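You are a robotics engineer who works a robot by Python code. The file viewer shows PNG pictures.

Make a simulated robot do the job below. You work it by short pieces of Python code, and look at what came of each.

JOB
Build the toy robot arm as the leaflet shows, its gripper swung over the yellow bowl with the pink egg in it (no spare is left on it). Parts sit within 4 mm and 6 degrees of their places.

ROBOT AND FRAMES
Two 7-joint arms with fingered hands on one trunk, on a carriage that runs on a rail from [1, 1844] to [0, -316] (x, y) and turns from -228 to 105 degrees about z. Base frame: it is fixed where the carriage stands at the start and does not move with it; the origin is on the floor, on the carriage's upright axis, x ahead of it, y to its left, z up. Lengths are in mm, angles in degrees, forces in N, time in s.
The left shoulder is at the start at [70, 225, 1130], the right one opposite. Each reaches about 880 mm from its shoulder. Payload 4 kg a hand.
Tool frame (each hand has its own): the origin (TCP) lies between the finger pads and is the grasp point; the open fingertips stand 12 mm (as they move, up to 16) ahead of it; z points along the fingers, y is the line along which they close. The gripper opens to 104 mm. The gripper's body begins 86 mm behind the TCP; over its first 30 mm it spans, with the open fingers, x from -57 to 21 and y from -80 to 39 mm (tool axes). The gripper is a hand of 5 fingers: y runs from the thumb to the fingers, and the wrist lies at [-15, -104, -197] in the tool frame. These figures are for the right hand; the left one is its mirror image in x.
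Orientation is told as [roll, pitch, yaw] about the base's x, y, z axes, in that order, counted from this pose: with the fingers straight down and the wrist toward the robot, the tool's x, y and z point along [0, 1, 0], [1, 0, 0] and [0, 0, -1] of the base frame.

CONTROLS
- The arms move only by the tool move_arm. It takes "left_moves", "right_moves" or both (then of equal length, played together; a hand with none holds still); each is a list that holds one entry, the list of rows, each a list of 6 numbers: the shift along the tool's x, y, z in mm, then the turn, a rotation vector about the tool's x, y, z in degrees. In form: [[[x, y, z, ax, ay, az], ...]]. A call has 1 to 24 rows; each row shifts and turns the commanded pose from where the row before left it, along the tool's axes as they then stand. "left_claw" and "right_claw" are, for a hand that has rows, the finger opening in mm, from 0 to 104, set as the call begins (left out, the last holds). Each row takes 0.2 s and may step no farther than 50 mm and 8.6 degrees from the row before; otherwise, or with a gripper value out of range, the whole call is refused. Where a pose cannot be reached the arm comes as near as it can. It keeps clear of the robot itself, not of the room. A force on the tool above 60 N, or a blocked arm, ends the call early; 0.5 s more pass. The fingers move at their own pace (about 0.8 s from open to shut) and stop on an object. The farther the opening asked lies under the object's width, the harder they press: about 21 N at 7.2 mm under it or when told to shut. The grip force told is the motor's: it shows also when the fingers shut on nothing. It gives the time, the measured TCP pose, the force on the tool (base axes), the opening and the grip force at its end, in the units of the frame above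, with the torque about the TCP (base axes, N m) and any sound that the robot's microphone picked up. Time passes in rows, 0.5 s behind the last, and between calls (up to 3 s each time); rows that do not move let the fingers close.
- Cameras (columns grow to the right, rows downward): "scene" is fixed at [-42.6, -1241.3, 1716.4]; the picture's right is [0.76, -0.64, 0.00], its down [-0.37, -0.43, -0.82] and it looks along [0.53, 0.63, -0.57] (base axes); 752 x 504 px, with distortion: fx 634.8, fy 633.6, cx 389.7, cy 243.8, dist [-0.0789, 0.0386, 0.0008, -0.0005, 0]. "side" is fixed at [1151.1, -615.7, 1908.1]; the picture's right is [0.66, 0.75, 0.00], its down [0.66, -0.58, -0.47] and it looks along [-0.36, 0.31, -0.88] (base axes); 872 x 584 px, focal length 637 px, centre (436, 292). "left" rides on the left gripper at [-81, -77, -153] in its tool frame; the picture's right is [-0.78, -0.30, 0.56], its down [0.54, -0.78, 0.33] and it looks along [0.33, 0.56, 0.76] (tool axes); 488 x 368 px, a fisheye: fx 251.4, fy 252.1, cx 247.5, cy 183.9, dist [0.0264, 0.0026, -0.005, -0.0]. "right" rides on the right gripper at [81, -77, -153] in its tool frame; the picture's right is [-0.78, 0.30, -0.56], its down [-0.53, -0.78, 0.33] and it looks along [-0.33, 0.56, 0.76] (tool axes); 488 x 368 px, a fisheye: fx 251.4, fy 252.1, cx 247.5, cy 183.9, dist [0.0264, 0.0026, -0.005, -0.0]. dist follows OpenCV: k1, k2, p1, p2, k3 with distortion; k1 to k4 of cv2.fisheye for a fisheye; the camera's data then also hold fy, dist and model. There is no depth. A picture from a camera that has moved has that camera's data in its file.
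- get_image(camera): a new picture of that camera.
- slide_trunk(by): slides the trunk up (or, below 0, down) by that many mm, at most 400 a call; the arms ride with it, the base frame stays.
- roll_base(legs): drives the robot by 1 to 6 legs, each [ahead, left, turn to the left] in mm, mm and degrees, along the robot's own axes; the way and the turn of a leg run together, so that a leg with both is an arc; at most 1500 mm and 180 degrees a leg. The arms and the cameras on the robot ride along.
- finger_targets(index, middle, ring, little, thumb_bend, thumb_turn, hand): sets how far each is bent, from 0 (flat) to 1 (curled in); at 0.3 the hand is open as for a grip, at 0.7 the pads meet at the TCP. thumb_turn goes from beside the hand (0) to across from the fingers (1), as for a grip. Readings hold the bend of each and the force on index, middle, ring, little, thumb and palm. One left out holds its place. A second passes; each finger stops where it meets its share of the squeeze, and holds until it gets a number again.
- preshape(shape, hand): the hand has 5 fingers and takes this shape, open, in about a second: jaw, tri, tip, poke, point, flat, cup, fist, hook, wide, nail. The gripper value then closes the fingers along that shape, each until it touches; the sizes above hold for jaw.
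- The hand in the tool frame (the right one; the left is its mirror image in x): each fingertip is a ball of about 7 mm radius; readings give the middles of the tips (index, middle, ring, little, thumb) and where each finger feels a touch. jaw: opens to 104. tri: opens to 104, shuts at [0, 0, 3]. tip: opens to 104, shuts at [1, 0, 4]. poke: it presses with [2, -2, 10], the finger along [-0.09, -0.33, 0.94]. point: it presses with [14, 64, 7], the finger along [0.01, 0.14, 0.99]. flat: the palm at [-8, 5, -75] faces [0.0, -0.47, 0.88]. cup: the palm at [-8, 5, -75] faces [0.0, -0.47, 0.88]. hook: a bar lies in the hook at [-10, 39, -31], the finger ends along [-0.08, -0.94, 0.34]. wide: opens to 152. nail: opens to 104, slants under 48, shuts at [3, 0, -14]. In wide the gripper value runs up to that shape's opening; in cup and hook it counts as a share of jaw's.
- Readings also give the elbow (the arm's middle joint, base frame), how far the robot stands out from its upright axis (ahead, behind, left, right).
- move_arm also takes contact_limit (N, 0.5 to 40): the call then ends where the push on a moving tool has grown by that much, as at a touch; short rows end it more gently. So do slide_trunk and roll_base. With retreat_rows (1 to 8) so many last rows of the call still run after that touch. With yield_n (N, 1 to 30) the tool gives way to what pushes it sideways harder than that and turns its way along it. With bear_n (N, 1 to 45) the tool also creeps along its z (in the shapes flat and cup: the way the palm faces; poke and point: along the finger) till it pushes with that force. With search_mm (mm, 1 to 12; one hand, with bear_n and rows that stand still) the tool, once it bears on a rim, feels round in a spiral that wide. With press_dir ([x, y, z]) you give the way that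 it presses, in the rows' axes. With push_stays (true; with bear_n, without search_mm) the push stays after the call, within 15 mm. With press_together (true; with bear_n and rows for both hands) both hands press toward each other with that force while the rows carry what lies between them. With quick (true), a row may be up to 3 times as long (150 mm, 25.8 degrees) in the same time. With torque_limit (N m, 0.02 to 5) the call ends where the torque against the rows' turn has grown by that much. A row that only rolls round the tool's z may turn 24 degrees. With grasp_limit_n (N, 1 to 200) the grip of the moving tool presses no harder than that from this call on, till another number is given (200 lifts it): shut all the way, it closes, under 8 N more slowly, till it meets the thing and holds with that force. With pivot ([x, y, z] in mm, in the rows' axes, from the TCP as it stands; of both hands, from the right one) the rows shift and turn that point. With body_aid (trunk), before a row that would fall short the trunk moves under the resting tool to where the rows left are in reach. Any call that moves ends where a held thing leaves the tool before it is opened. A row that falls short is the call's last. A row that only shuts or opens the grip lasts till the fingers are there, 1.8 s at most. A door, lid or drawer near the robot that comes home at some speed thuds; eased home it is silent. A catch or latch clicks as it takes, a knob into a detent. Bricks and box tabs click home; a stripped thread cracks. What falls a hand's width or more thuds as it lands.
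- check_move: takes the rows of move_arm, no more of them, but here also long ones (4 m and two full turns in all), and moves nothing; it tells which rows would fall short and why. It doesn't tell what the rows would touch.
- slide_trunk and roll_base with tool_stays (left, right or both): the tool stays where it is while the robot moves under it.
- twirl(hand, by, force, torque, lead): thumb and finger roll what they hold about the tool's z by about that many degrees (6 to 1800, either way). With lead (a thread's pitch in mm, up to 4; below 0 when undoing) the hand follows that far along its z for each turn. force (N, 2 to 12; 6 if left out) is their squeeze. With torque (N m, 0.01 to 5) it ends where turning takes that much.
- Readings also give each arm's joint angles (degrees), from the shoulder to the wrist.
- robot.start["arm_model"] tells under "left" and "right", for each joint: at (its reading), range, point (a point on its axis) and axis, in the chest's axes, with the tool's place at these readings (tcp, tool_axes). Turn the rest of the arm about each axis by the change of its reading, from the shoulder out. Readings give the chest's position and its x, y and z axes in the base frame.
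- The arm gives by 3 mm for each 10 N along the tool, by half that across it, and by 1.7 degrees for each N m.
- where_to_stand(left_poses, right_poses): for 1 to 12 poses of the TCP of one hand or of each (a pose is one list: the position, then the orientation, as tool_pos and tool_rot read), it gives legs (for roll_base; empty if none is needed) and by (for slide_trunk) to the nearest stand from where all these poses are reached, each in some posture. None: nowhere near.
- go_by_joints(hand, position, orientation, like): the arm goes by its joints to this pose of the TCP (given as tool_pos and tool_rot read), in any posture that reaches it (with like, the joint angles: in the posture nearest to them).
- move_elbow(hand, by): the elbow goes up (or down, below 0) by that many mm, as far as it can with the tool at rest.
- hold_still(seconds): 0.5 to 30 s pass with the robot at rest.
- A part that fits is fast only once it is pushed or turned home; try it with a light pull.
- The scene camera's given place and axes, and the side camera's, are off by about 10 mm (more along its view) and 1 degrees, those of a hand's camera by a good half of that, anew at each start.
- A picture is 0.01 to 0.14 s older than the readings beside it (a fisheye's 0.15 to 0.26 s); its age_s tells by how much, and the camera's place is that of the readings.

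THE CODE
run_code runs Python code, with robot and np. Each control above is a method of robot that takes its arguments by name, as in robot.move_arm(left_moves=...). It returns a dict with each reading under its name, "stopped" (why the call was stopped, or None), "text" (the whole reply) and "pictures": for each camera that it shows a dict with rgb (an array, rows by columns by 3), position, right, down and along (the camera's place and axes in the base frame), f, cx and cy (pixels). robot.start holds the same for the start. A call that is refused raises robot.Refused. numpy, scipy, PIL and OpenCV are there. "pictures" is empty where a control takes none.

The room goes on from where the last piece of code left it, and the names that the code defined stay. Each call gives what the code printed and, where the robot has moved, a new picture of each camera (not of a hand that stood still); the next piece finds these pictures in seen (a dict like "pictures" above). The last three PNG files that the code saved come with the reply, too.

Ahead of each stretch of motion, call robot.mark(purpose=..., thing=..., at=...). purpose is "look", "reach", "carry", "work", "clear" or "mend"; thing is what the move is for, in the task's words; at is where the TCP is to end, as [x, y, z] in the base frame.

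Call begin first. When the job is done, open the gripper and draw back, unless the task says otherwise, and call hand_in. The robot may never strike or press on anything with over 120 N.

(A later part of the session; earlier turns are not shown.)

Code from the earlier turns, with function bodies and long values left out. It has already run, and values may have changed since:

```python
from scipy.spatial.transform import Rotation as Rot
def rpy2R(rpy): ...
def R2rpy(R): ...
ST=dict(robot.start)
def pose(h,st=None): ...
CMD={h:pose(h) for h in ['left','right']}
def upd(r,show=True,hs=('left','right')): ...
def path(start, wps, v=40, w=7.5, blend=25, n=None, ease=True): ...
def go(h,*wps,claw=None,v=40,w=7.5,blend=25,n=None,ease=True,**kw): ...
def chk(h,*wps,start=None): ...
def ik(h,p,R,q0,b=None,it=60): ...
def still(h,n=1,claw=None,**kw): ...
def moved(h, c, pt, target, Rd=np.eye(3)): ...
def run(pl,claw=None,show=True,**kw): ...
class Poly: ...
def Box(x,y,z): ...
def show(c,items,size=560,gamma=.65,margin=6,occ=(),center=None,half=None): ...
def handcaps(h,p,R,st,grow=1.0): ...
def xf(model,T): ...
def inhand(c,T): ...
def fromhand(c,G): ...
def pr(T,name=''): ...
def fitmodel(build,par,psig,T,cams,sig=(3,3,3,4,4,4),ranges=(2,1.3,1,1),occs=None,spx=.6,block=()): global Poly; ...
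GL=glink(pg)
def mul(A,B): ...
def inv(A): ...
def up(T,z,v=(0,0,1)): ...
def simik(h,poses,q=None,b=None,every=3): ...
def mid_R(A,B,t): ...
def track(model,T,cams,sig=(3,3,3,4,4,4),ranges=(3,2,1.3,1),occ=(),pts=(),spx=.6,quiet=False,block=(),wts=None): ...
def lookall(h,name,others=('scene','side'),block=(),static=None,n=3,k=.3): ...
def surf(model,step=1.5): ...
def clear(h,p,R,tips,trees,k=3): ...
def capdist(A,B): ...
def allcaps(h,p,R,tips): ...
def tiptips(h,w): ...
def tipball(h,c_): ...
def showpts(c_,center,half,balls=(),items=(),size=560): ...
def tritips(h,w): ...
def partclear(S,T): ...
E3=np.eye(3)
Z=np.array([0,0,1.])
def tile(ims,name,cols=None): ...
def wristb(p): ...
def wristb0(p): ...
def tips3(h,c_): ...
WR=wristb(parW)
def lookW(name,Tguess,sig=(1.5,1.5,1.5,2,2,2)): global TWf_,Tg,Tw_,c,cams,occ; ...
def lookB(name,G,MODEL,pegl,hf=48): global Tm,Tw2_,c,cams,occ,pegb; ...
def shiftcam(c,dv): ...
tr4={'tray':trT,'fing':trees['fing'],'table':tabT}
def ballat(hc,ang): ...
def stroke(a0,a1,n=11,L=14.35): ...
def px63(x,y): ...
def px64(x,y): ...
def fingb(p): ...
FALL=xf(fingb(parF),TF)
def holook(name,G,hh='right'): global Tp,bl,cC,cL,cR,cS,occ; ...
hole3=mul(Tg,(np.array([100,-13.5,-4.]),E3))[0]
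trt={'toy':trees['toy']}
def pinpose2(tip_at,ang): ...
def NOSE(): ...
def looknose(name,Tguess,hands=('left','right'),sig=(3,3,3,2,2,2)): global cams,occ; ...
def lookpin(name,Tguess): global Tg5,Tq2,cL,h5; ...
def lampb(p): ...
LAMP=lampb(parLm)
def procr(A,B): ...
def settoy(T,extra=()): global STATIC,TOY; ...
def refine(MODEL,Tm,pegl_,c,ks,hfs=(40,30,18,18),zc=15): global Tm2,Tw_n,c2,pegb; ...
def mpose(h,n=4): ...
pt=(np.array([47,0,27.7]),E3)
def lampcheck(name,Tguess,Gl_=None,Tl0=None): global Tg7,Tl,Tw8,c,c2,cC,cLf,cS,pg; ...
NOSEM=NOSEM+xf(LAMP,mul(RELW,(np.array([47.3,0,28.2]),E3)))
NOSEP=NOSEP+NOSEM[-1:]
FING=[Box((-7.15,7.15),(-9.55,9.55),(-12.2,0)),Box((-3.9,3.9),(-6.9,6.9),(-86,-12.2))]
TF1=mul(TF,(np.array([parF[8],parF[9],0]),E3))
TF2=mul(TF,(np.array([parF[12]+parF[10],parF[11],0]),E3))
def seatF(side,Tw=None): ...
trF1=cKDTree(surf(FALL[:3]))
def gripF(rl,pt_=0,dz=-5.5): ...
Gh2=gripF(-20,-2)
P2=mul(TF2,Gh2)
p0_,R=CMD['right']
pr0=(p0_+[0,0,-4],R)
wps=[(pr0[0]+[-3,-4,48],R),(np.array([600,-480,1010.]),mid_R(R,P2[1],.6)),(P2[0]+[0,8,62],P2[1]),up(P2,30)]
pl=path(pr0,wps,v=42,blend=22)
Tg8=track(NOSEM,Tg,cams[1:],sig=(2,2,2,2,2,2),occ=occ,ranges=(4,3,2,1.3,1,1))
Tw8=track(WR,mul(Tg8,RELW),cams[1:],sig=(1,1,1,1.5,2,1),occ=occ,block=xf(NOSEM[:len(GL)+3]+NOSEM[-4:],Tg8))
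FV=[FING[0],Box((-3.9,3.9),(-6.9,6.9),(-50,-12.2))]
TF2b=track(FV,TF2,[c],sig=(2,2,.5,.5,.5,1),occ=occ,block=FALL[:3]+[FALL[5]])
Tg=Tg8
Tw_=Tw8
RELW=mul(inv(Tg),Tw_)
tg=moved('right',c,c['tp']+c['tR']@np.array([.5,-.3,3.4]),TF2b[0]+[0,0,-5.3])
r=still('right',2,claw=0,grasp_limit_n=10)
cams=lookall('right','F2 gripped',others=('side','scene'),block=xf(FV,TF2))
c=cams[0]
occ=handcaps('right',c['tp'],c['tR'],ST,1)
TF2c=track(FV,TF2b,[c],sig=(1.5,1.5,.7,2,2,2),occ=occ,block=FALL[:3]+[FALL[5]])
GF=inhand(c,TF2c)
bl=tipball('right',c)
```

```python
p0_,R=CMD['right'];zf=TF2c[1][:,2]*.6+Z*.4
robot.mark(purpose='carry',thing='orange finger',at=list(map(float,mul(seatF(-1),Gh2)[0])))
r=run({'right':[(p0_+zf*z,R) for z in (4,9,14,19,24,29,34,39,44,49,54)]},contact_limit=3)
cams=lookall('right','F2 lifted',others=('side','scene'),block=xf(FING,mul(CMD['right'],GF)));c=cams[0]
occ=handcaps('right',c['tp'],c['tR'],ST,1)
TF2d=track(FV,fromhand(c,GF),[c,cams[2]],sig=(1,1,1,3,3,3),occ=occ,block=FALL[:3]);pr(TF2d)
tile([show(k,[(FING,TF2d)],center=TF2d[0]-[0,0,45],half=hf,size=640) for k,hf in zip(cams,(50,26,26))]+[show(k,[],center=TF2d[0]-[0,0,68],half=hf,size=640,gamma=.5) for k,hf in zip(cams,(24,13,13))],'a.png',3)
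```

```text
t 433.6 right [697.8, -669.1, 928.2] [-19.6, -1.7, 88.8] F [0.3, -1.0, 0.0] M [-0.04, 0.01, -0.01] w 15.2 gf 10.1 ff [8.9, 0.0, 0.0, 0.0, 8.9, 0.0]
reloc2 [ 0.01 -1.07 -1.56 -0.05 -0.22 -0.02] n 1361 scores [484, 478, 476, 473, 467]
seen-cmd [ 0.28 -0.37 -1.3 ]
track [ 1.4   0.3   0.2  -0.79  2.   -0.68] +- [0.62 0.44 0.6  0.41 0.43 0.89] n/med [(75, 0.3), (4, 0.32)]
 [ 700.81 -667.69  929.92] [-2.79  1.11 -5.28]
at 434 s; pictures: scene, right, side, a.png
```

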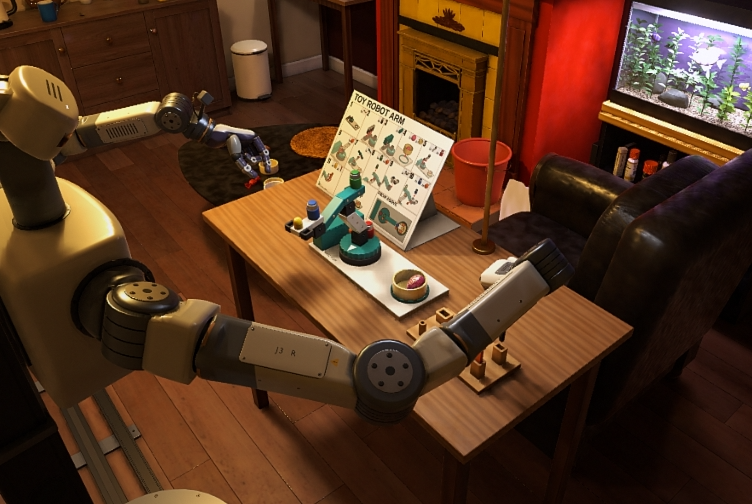

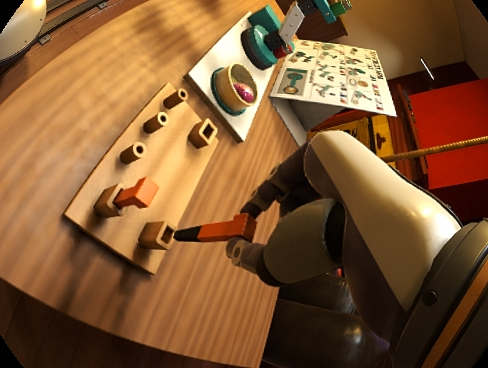

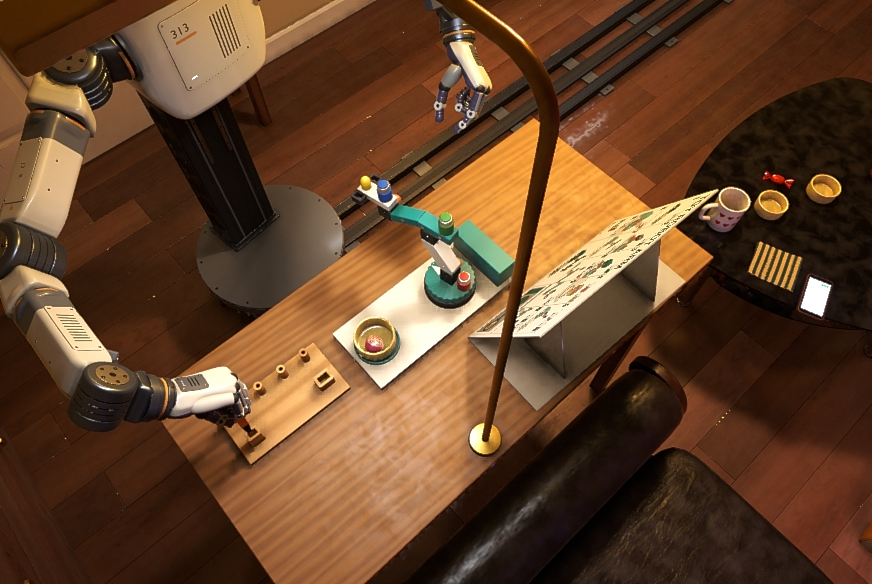

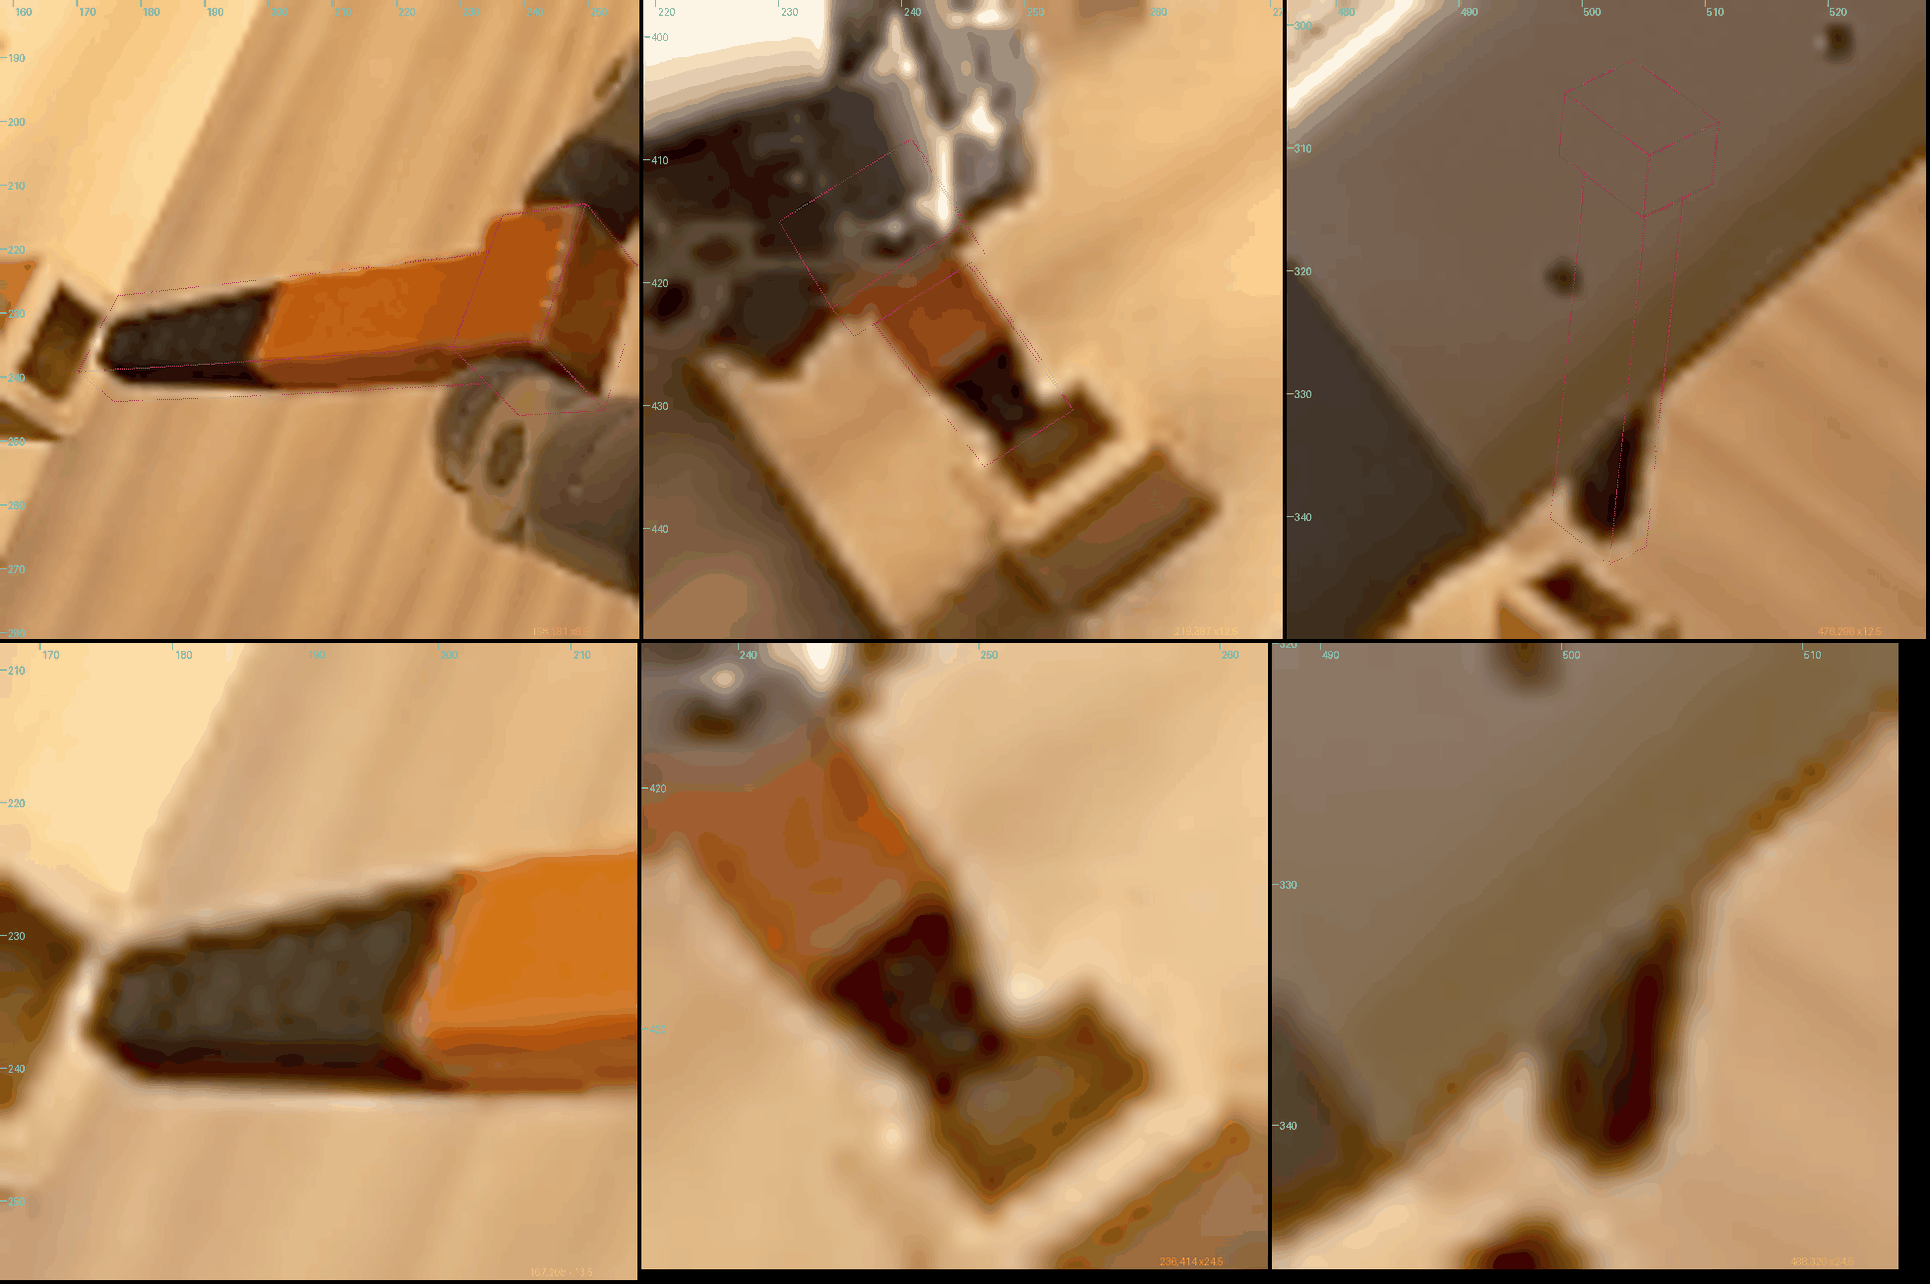

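```python
def fing2(p):
    z1,z2,tx,ty,ox,oy,sx,sy=p
    return [FING[0],Box((-sx,sx),(-sy,sy),(-z1,-12.2)),Poly([[a*sx,b*sy,-z1] for a in(-1,1) for b in(-1,1)]+[[ox+a*tx,oy+b*ty,-z2] for a in(-1,1) for b in(-1,1)])]
arm_occ=[(np.array(ST['right_elbow'],float),pose('right')[0]+pose('right')[1]@[-15,-104,-197],48)]
par2,TF2e=fitmodel(fing2,[52,85,3,3.5,0,0,3.9,6.9],[3,3,1,1.5,.01,.01,.3,.3],(TF2d[0]-[1,0,0],TF2d[1]),cams,sig=(1,1,1,2,2,2),ranges=(3,2,1.3,1,1),occs=[occ,handcaps('right',c['tp'],c['tR'],ST,4),handcaps('right',c['tp'],c['tR'],ST,4)+arm_occ])
FING=fing2(par2);GF=inhand(c,TF2e);print(GF[0],GF[1])
tile([show(k,[(FING,TF2e)],center=TF2d[0]-[0,0,45],half=hf,size=640) for k,hf in zip(cams,(50,26,26))],'a.png',3)
Ts=seatF(-1);zs=Ts[1][:,2]
Pseat=mul(Ts,inv(GF));print(Pseat[0],R2rpy(Pseat[1]))
Hin=par2[1]-12.2
Ppre=up(Pseat,Hin+8,zs)
p0_,R=CMD['right']
wps=[(p0_+[-10,10,45],R),(np.array([560,-420,1085.]),mid_R(R,Pseat[1],.6)),(np.array([Ppre[0][0]+4,-300,1105.]),mid_R(R,Pseat[1],.9)),(Ppre[0]+[0,0,32],Ppre[1]),Ppre]
pl=path(CMD['right'],wps,v=40,blend=18);fs_=surf(FING,2.)
print(len(pl),chk('right',*pl)[:40]);print([partclear(fs_,mul(b,GF))['toy'] for b in pl]);print([round(trF1.query(fs_@mul(b,GF)[1].T+mul(b,GF)[0])[0].min()) for b in pl[:5]])
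print([capdist(allcaps('left',*pose('left'),tiptips('left',24)),allcaps('right',*b,tiptips('right',16)))[0] for b in pl[-3:]+[Pseat]])
simik('right',pl+[Pseat],every=4)
```

```text
par [50.47 85.52  2.9   3.64  0.   -0.    3.7   6.56] +- [0.47 0.92 0.34 0.25 0.01 0.01 0.13 0.1 ] median px 0.12
 [ 700.24 -667.57  930.48] [-3.18  0.78 -3.66]
[-3.28  2.75 -2.54] [[-0.93 -0.01 -0.35]
 [-0.04  1.    0.08]
 [ 0.35  0.09 -0.93]]
[ 507.14 -223.04  981.61] [-20.78  -7.34  14.22]
16 every row is in reach
right fingertips a
[407.5, 387.2, 352.3, 317.9, 284.6, 252.4, 218.7, 185.0, 152.2, 118.4, 86.4, 61.2, 37.5, 17.7, 12.1, 8.0]
[44, 39, 56, 87, 121]
[(99.2, 'cam', 'cam'), (76.9, 'cam', 'cam'), (79.7, 'cam', 'cam'), (99.9, 'thD', 'palm1')]
[ 693. -665.  950.] [ 69.  57. -52.  60. 107. -80. -90.] e 0 elbow [ 322. -781. 1077.] wrist [ 637. -775. 1137.]
[ 631. -553. 1023.] [ 72.  65. -54.  99.  90. -66. -37.] e 0 elbow [ 289. -811. 1097.] wrist [ 537. -640. 1207.]
[ 563. -426. 1082.] [ 88.  52. -64. 120.  65. -83.  21.] e 0 elbow [ 354. -755. 1138.] wrist [ 437. -471. 1261.]
[ 507. -285. 1103.] [120.  21. -95. 113.  71. -94.  72.] e 0 elbow [ 391. -595. 1297.] wrist [ 369. -275. 1279.]
[ 507. -223.  982.] [ 115.    4. -110.  106.   66.  -88.   91.] e 0 elbow [ 407. -496. 1274.] wrist [ 369. -200. 1157.]
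at 434 s; pictures: scene, side, a.png
```

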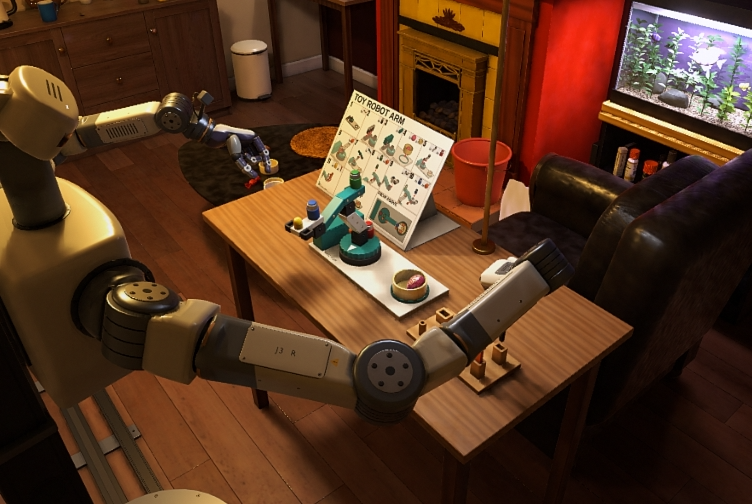

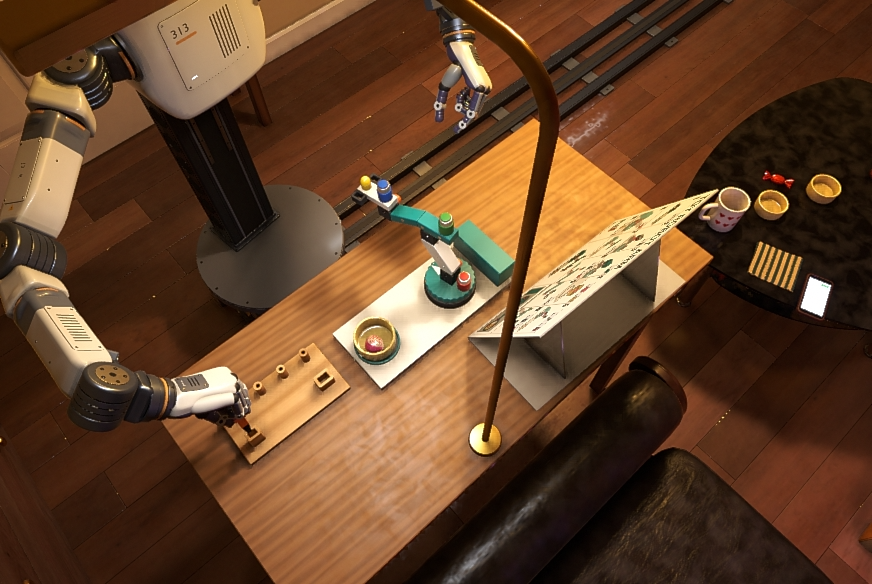

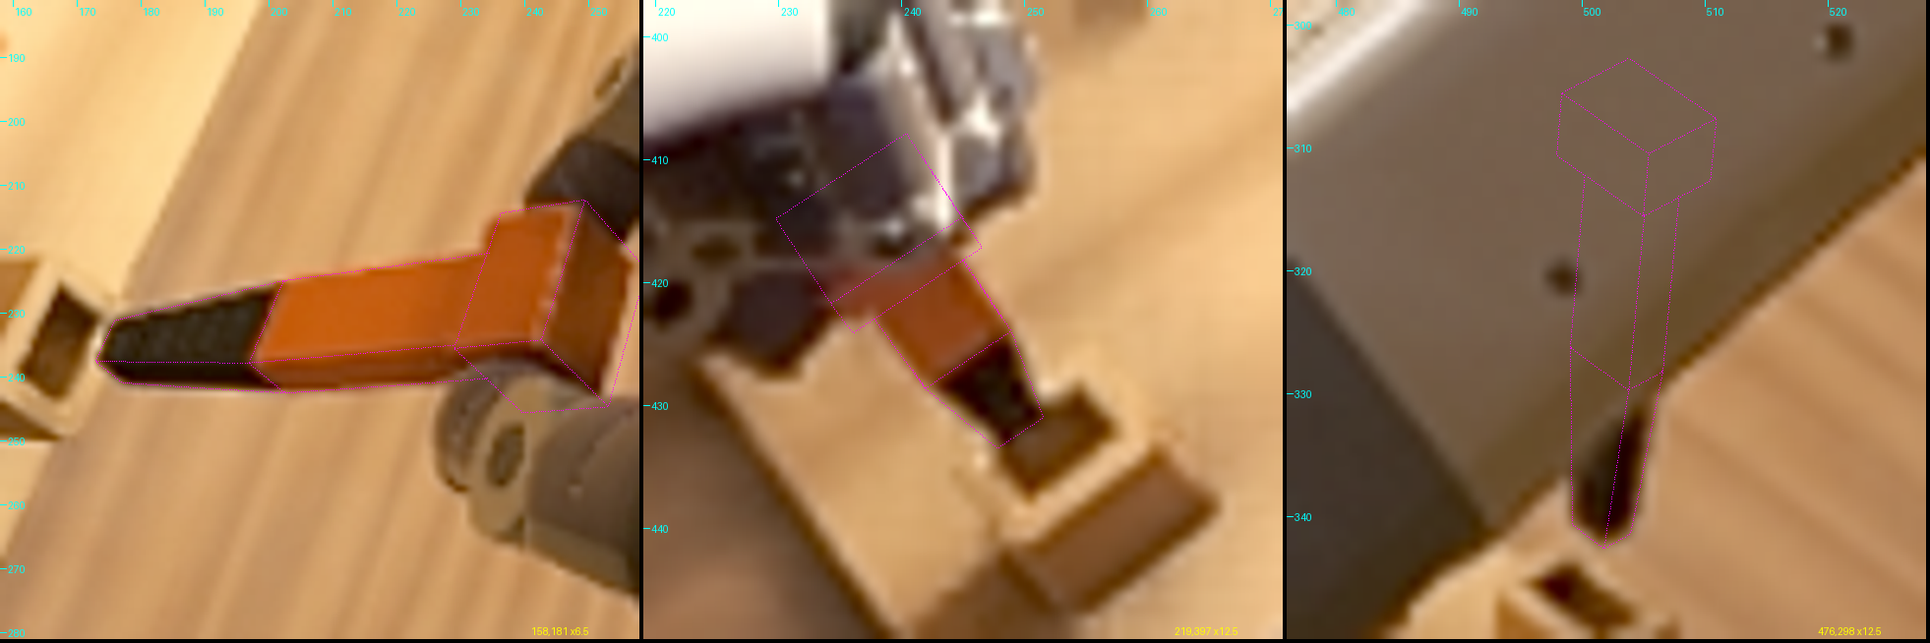

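```python
robot.mark(purpose='carry',thing='orange finger',at=list(map(float,Pseat[0])))
r=run({'right':pl});print(r['right_fingertips'],r['right_touch'])
def lookF(name,side,extra=(),hf=(60,62,32,32),sig=(2,2,2,3,3,3),armocc=True):
    global cams,c,occ,TFn,Tg,Tw_,Ts,GF,relF
    Tq=mul(CMD['right'],GF)
    cams=lookall('right',name,others=('left','side','scene'),block=xf(FING,Tq));c=cams[0]
    occR=handcaps('right',c['tp'],c['tR'],ST,2);occ=occR+handcaps('left',*pose('left'),ST,4)
    Tq=fromhand(c,GF);ks=cams[1:]
    Tw_=track(WR+xf(LAMP,(np.array([47.3,0,28.2]),E3)),Tw_,ks,sig=(1,1,1,1,1,1),occ=occ,block=xf(FING,Tq)+xf(NOSEM[:len(GL)+3]+NOSEM[-4:-1],Tg)+list(extra));pr(Tw_)
    Tw9=track(WR,Tw_,[c],sig=(2,2,2,.3,.3,.3),occ=occR,block=xf(FING,Tq)+xf(NOSEM[-4:],Tg)+list(extra))
    c2=shiftcam(c,mul(Tw_,pt)[0]-mul(Tw9,pt)[0])
    TFn=track(FING,fromhand(c2,GF),[c2]+ks,sig=sig,occ=occ,block=xf(WR,Tw_)+xf(NOSEM[-4:],Tg)+list(extra),ranges=(4,3,2,1.3,1,1))
    Ts=seatF(side);relF=mul(inv(Ts),TFn);tip=relF[0]+relF[1]@[0,0,-par2[1]]+[0,0,12.2]
    pr(relF);print('tip rel mouth',tip.round(1),'in hand',inhand(c2,TFn)[0].round(1))
    cams[0]=c2
    tile([show(k,[(FING,TFn),(WR,Tw_,(0,255,0))],center=(TFn[0]+Ts[0])/2-[0,0,15],half=h_,size=640,gamma=.6) for k,h_ in zip(cams,hf)],'a.png',2)
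lookF('F2 over socket',-1)
```

```text
t 437.3 right [504.6, -222.4, 1061.2] [-20.9, -7.0, 14.3] F [0.7, -0.4, 0.1] M [0.0, -0.04, -0.02] w 15.1 gf 9.8 ff [8.9, 0.0, 0.0, 0.0, 8.9, 0.1]
[[0.1, 15.5, 3.8], [-9.1, -3.5, -57.6], [-25.3, -3.6, -66.3], [-36.7, -6.7, -70.6], [0.5, -14.2, 3.4]] [[-0.1, 10.3, 4.4], None, None, None, [-0.3, -9.2, 3.4]]
reloc2 [ 1.52  0.36 -0.52 -0.27  0.15  0.01] n 1080 scores [566, 565, 564, 564, 563]
reloc2 [ 2.19 -0.96 -1.48  0.23  0.33  0.05] n 988 scores [483, 483, 483, 482, 482]
seen-cmd [ 3.23  1.95 -2.68]
track [-0.08 -0.24 -0.04 -0.31 -0.01 -0.02] +- [0.14 0.22 0.16 0.34 0.24 0.18] n/med [(166, 0.29), (210, 0.25), (111, 0.21)]
 [ 562.24 -237.3   947.57] [   0.13    2.48 -168.28]
track [-0.97  1.04  1.4   0.06  0.13 -0.06] +- [0.37 0.35 0.56 0.22 0.21 0.15] n/med [(240, 0.33)]
track [-1.22  1.46  1.3  -0.56 -0.29  4.1 ] +- [0.16 0.17 0.14 0.2  0.19 0.73] n/med [(126, 0.22), (112, 0.32), (75, 0.21), (8, 0.41)]
 [-1.3   3.28 78.41] [-0.35 -0.47  4.17]
tip rel mouth [-0.6  2.8  5.1] in hand [-2.2  2.1 -4.5]
at 437 s; pictures: scene, right, side, a.png
```

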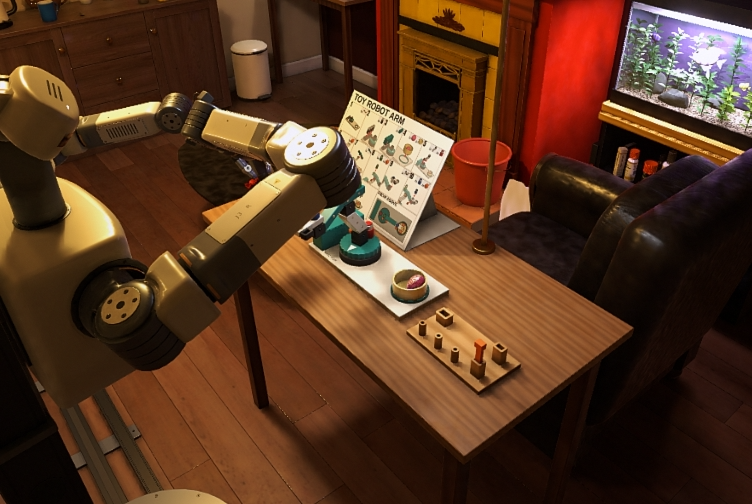

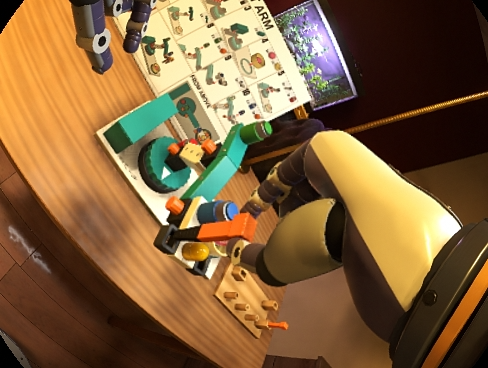

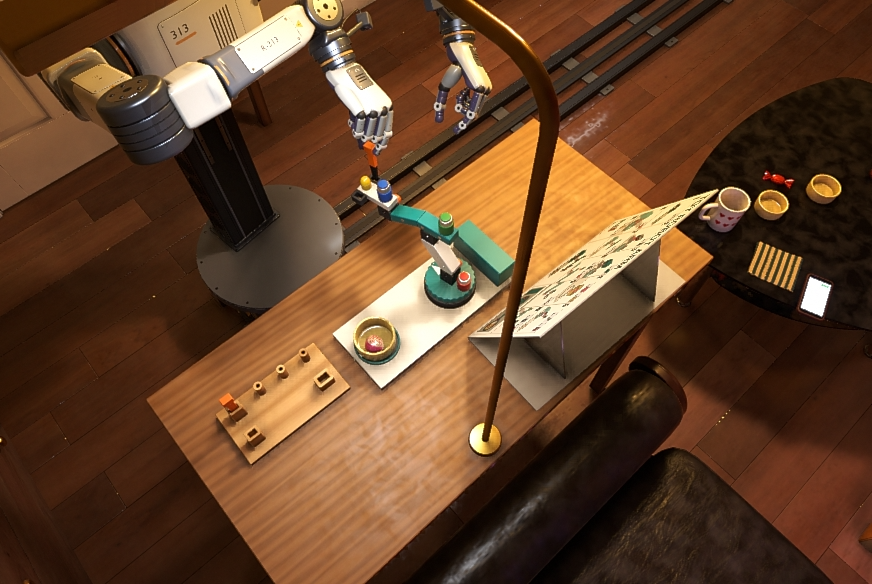

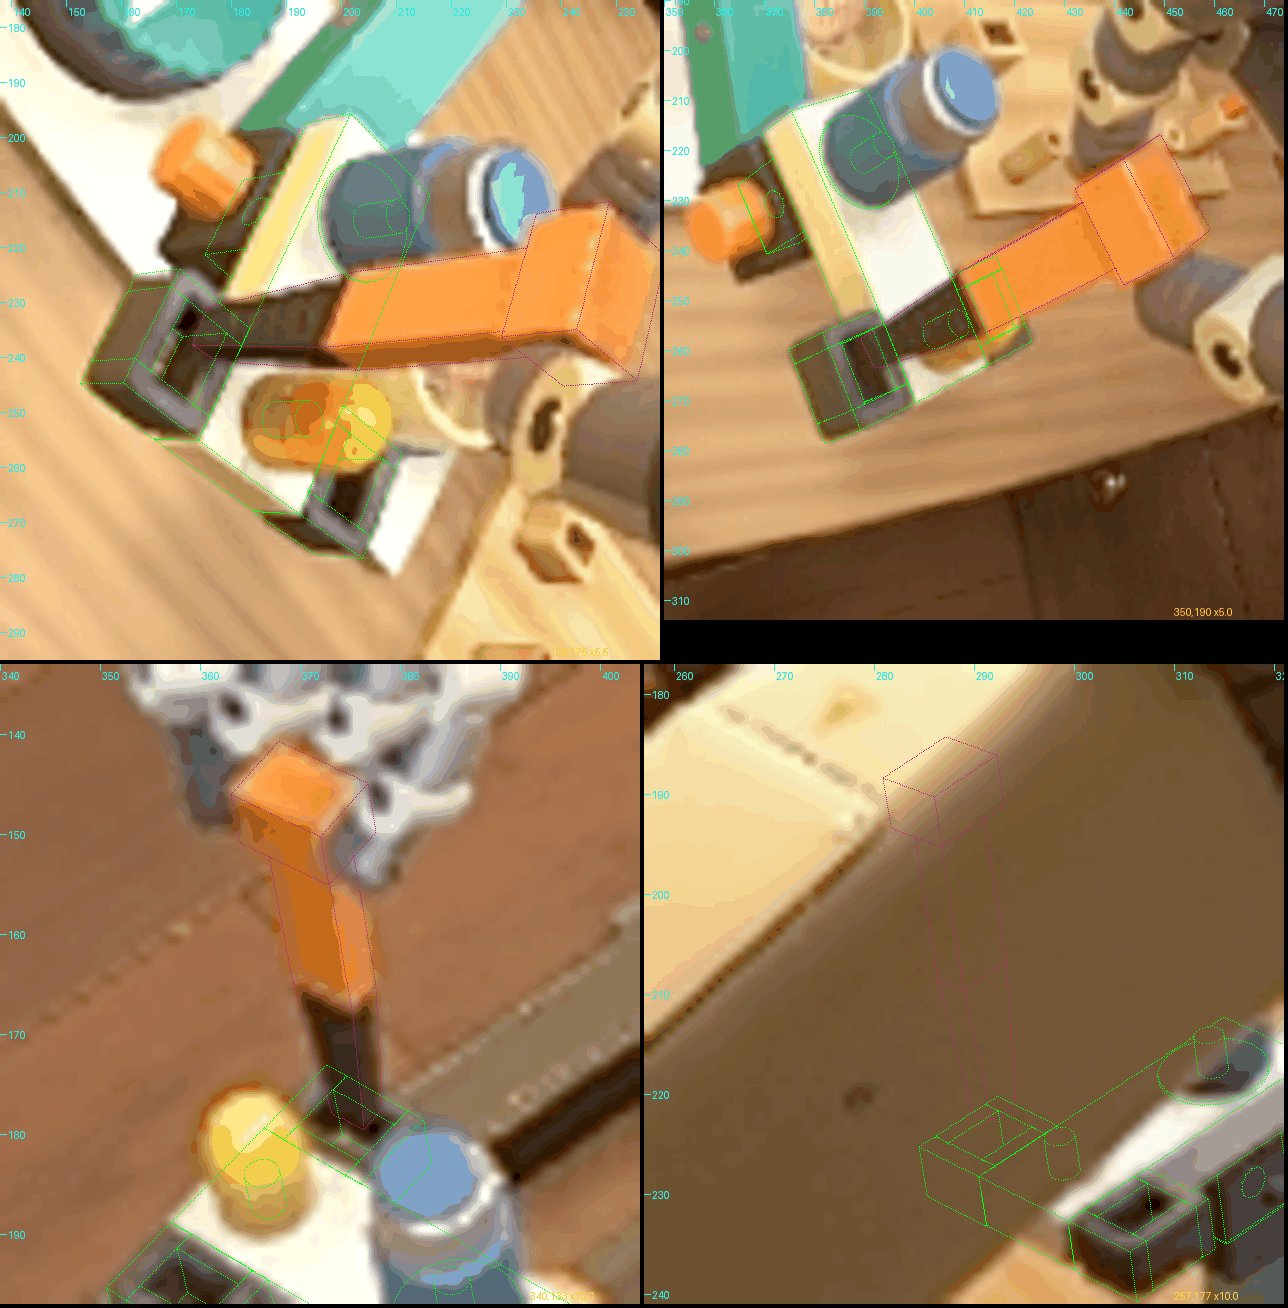

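```python
def corrF(zh,kyaw=.75,ktilt=.8):
    rv_=Rot.from_matrix(relF[1]).as_rotvec()*np.array([ktilt,ktilt,kyaw])
    Rd=Ts[1]@Rot.from_rotvec(-rv_).as_matrix()@Ts[1].T
    zc=min(par2[1],max(12.2,relF[0][2]+12.2))
    pw=TFn[0]+TFn[1]@[0,0,-zc]
    return moved('right',cams[0],pw,Ts[0]+Ts[1]@[0,0,zh-zc],Rd)
zs=Ts[1][:,2]
tg=corrF(76.5);print(tg[0]-CMD['right'][0])
robot.mark(purpose='work',thing='orange finger',at=list(map(float,tg[0]-76.5*zs)))
r=run({'right':[tg]+[up(tg,-z,zs) for z in (2.5,6,10,15,20,25,29,32)]},contact_limit=2)
lookF('F2 in 30',-1)
```

```text
[-2.78 -1.63 -2.04]
t 439.5 right [503.7, -224.4, 1028.0] [-20.6, -7.3, 11.1] F [-1.1, -0.3, 0.0] M [-0.02, 0.02, -0.02] w 16.2 gf 9.7 ff [9.7, 0.0, 0.1, 0.0, 9.7, 0.0]
reloc2 [ 0.7   0.27  0.69 -0.15  0.12  0.17] n 995 scores [515, 515, 514, 513, 513]
reloc2 [ 1.69 -1.08 -1.05  0.18  0.3   0.09] n 883 scores [416, 416, 415, 415, 415]
seen-cmd [ 2.04  0.8  -0.36]
track [ 0.27 -0.29  0.06 -0.74 -0.66  0.47] +- [0.15 0.24 0.17 0.37 0.27 0.2 ] n/med [(152, 0.26), (197, 0.2), (91, 0.24)]
 [ 562.51 -237.59  947.63] [   0.99    2.97 -167.78]
track [-0.76  0.83  1.06  0.12  0.17 -0.26] +- [0.39 0.37 0.51 0.22 0.2  0.16] n/med [(206, 0.32)]
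track [-1.45  1.18  1.21  0.04 -0.77  3.94] +- [0.19 0.17 0.16 0.19 0.23 0.78] n/med [(99, 0.18), (77, 0.29), (58, 0.26), (1, 1.02)]
 [ 1.4  -1.   47.82] [0.21 1.14 0.56]
tip rel mouth [ -0.3  -0.7 -25.5] in hand [-2.4  1.7 -4.3]
at 440 s; pictures: scene, right, side, a.png
```

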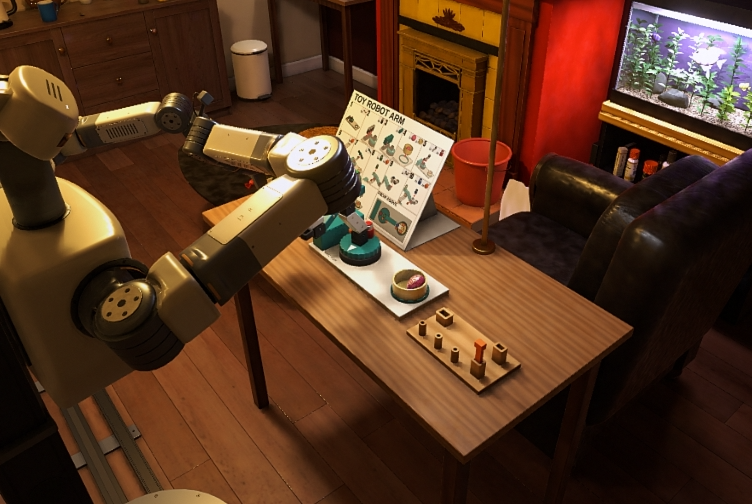

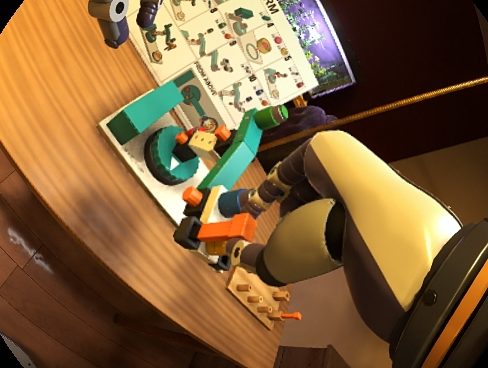

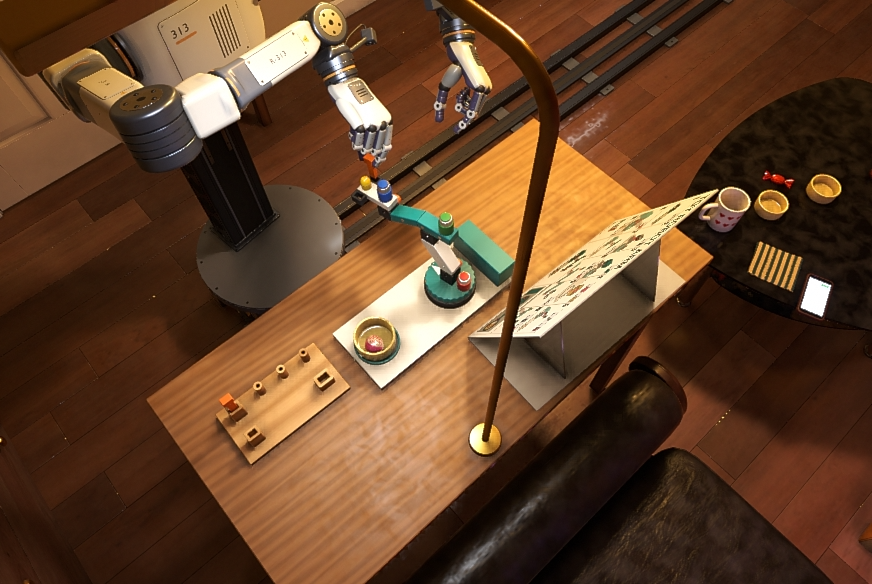

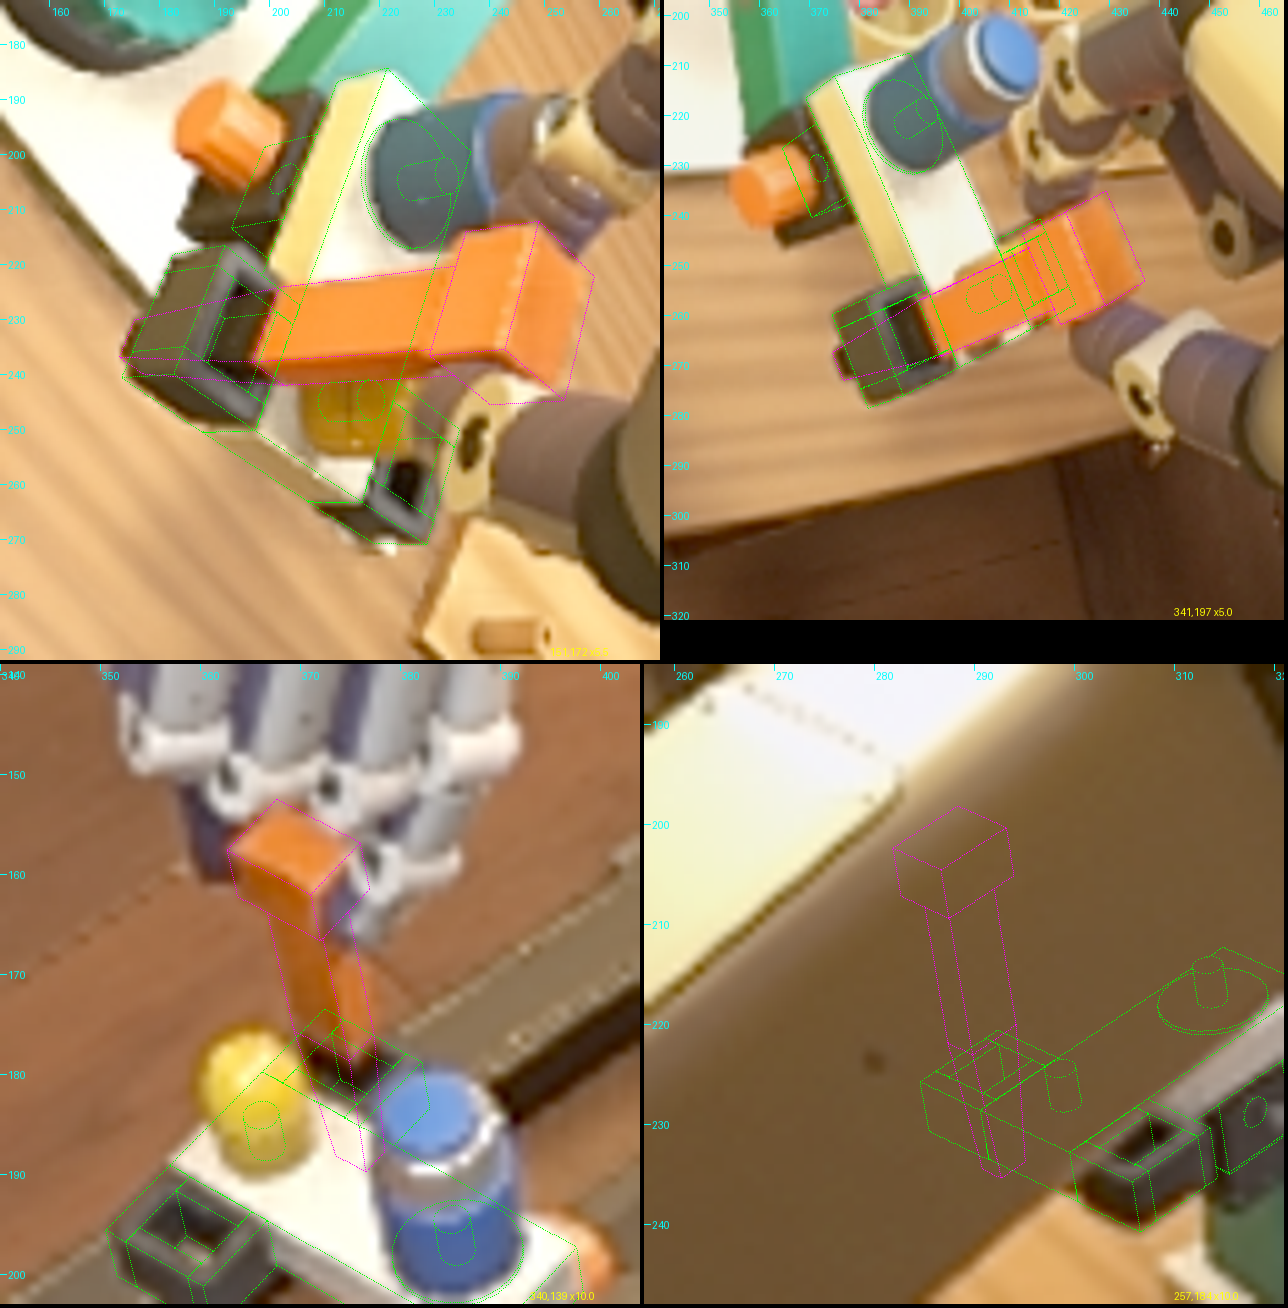

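```python
zs=Ts[1][:,2]
tg=(CMD['right'][0]+Ts[1]@np.array([-1.1,.9,-2]),CMD['right'][1]);pA_=pose('right')[0]
r=run({'right':[tg]+[up(tg,-z,zs) for z in (3,7,11,16,21,26,31,35,38.5,41,43,44.5,46,47.2,48.2)]},contact_limit=3)
print(r.get('heard'),Ts[1].T@(pose('right')[0]-pA_),r['right_fingertips'],r['right_touch'])
lookF('F2 seated',-1,hf=(50,45,26,26))
```

```text
STOPPED: stopped in row 15 (right hand): the force on the tool changed by as much as was asked; the commanded pose now lies on the row's line, as far along as the tool got
t 443.0 right [507.7, -223.8, 982.5] [-20.6, -7.4, 11.2] F [-0.6, -0.2, 0.8] M [-0.03, -0.02, 0.01] w 16.3 gf 10.6 ff [9.5, 0.1, 0.0, 0.0, 10.2, 0.0]
None [ -0.53   1.68 -45.65] [[0.1, 15.1, 4.1], [-9.1, -3.5, -57.6], [-25.3, -3.6, -66.3], [-36.7, -6.7, -70.6], [0.5, -14.2, 3.4]] [[0.5, 10.4, 3.3], None, None, None, [-0.3, -8.9, 2.7]]
reloc2 [ 1.42  0.04  0.29 -0.11  0.39  0.11] n 870 scores [443, 442, 442, 442, 441]
reloc2 [ 2.07 -1.5  -0.86  0.19  0.44  0.03] n 776 scores [350, 350, 350, 350, 349]
seen-cmd [3.45 0.68 0.82]
track [ 0.01  0.11 -0.34  0.23 -0.08 -0.56] +- [0.19 0.29 0.21 0.53 0.32 0.24] n/med [(63, 0.14), (186, 0.2), (18, 0.22)]
 [ 562.52 -237.48  947.29] [   0.78    3.1  -168.35]
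track [-0.88  1.19  1.72  0.2   0.11 -0.02] +- [0.7  0.52 0.65 0.27 0.22 0.19] n/med [(102, 0.32)]
track [-3.02  2.43  1.41 -1.4  -1.59  3.84] +- [0.23 0.19 0.2  0.19 0.2  0.81] n/med [(112, 0.29), (69, 0.24), (16, 0.25), (8, 0.37)]
 [-0.21 -0.04  2.42] [ 0.36 -0.53  1.13]
tip rel mouth [  0.6   0.5 -70.9] in hand [-1.1  0.5 -5.2]
at 443 s; pictures: scene, right, side, a.png
```

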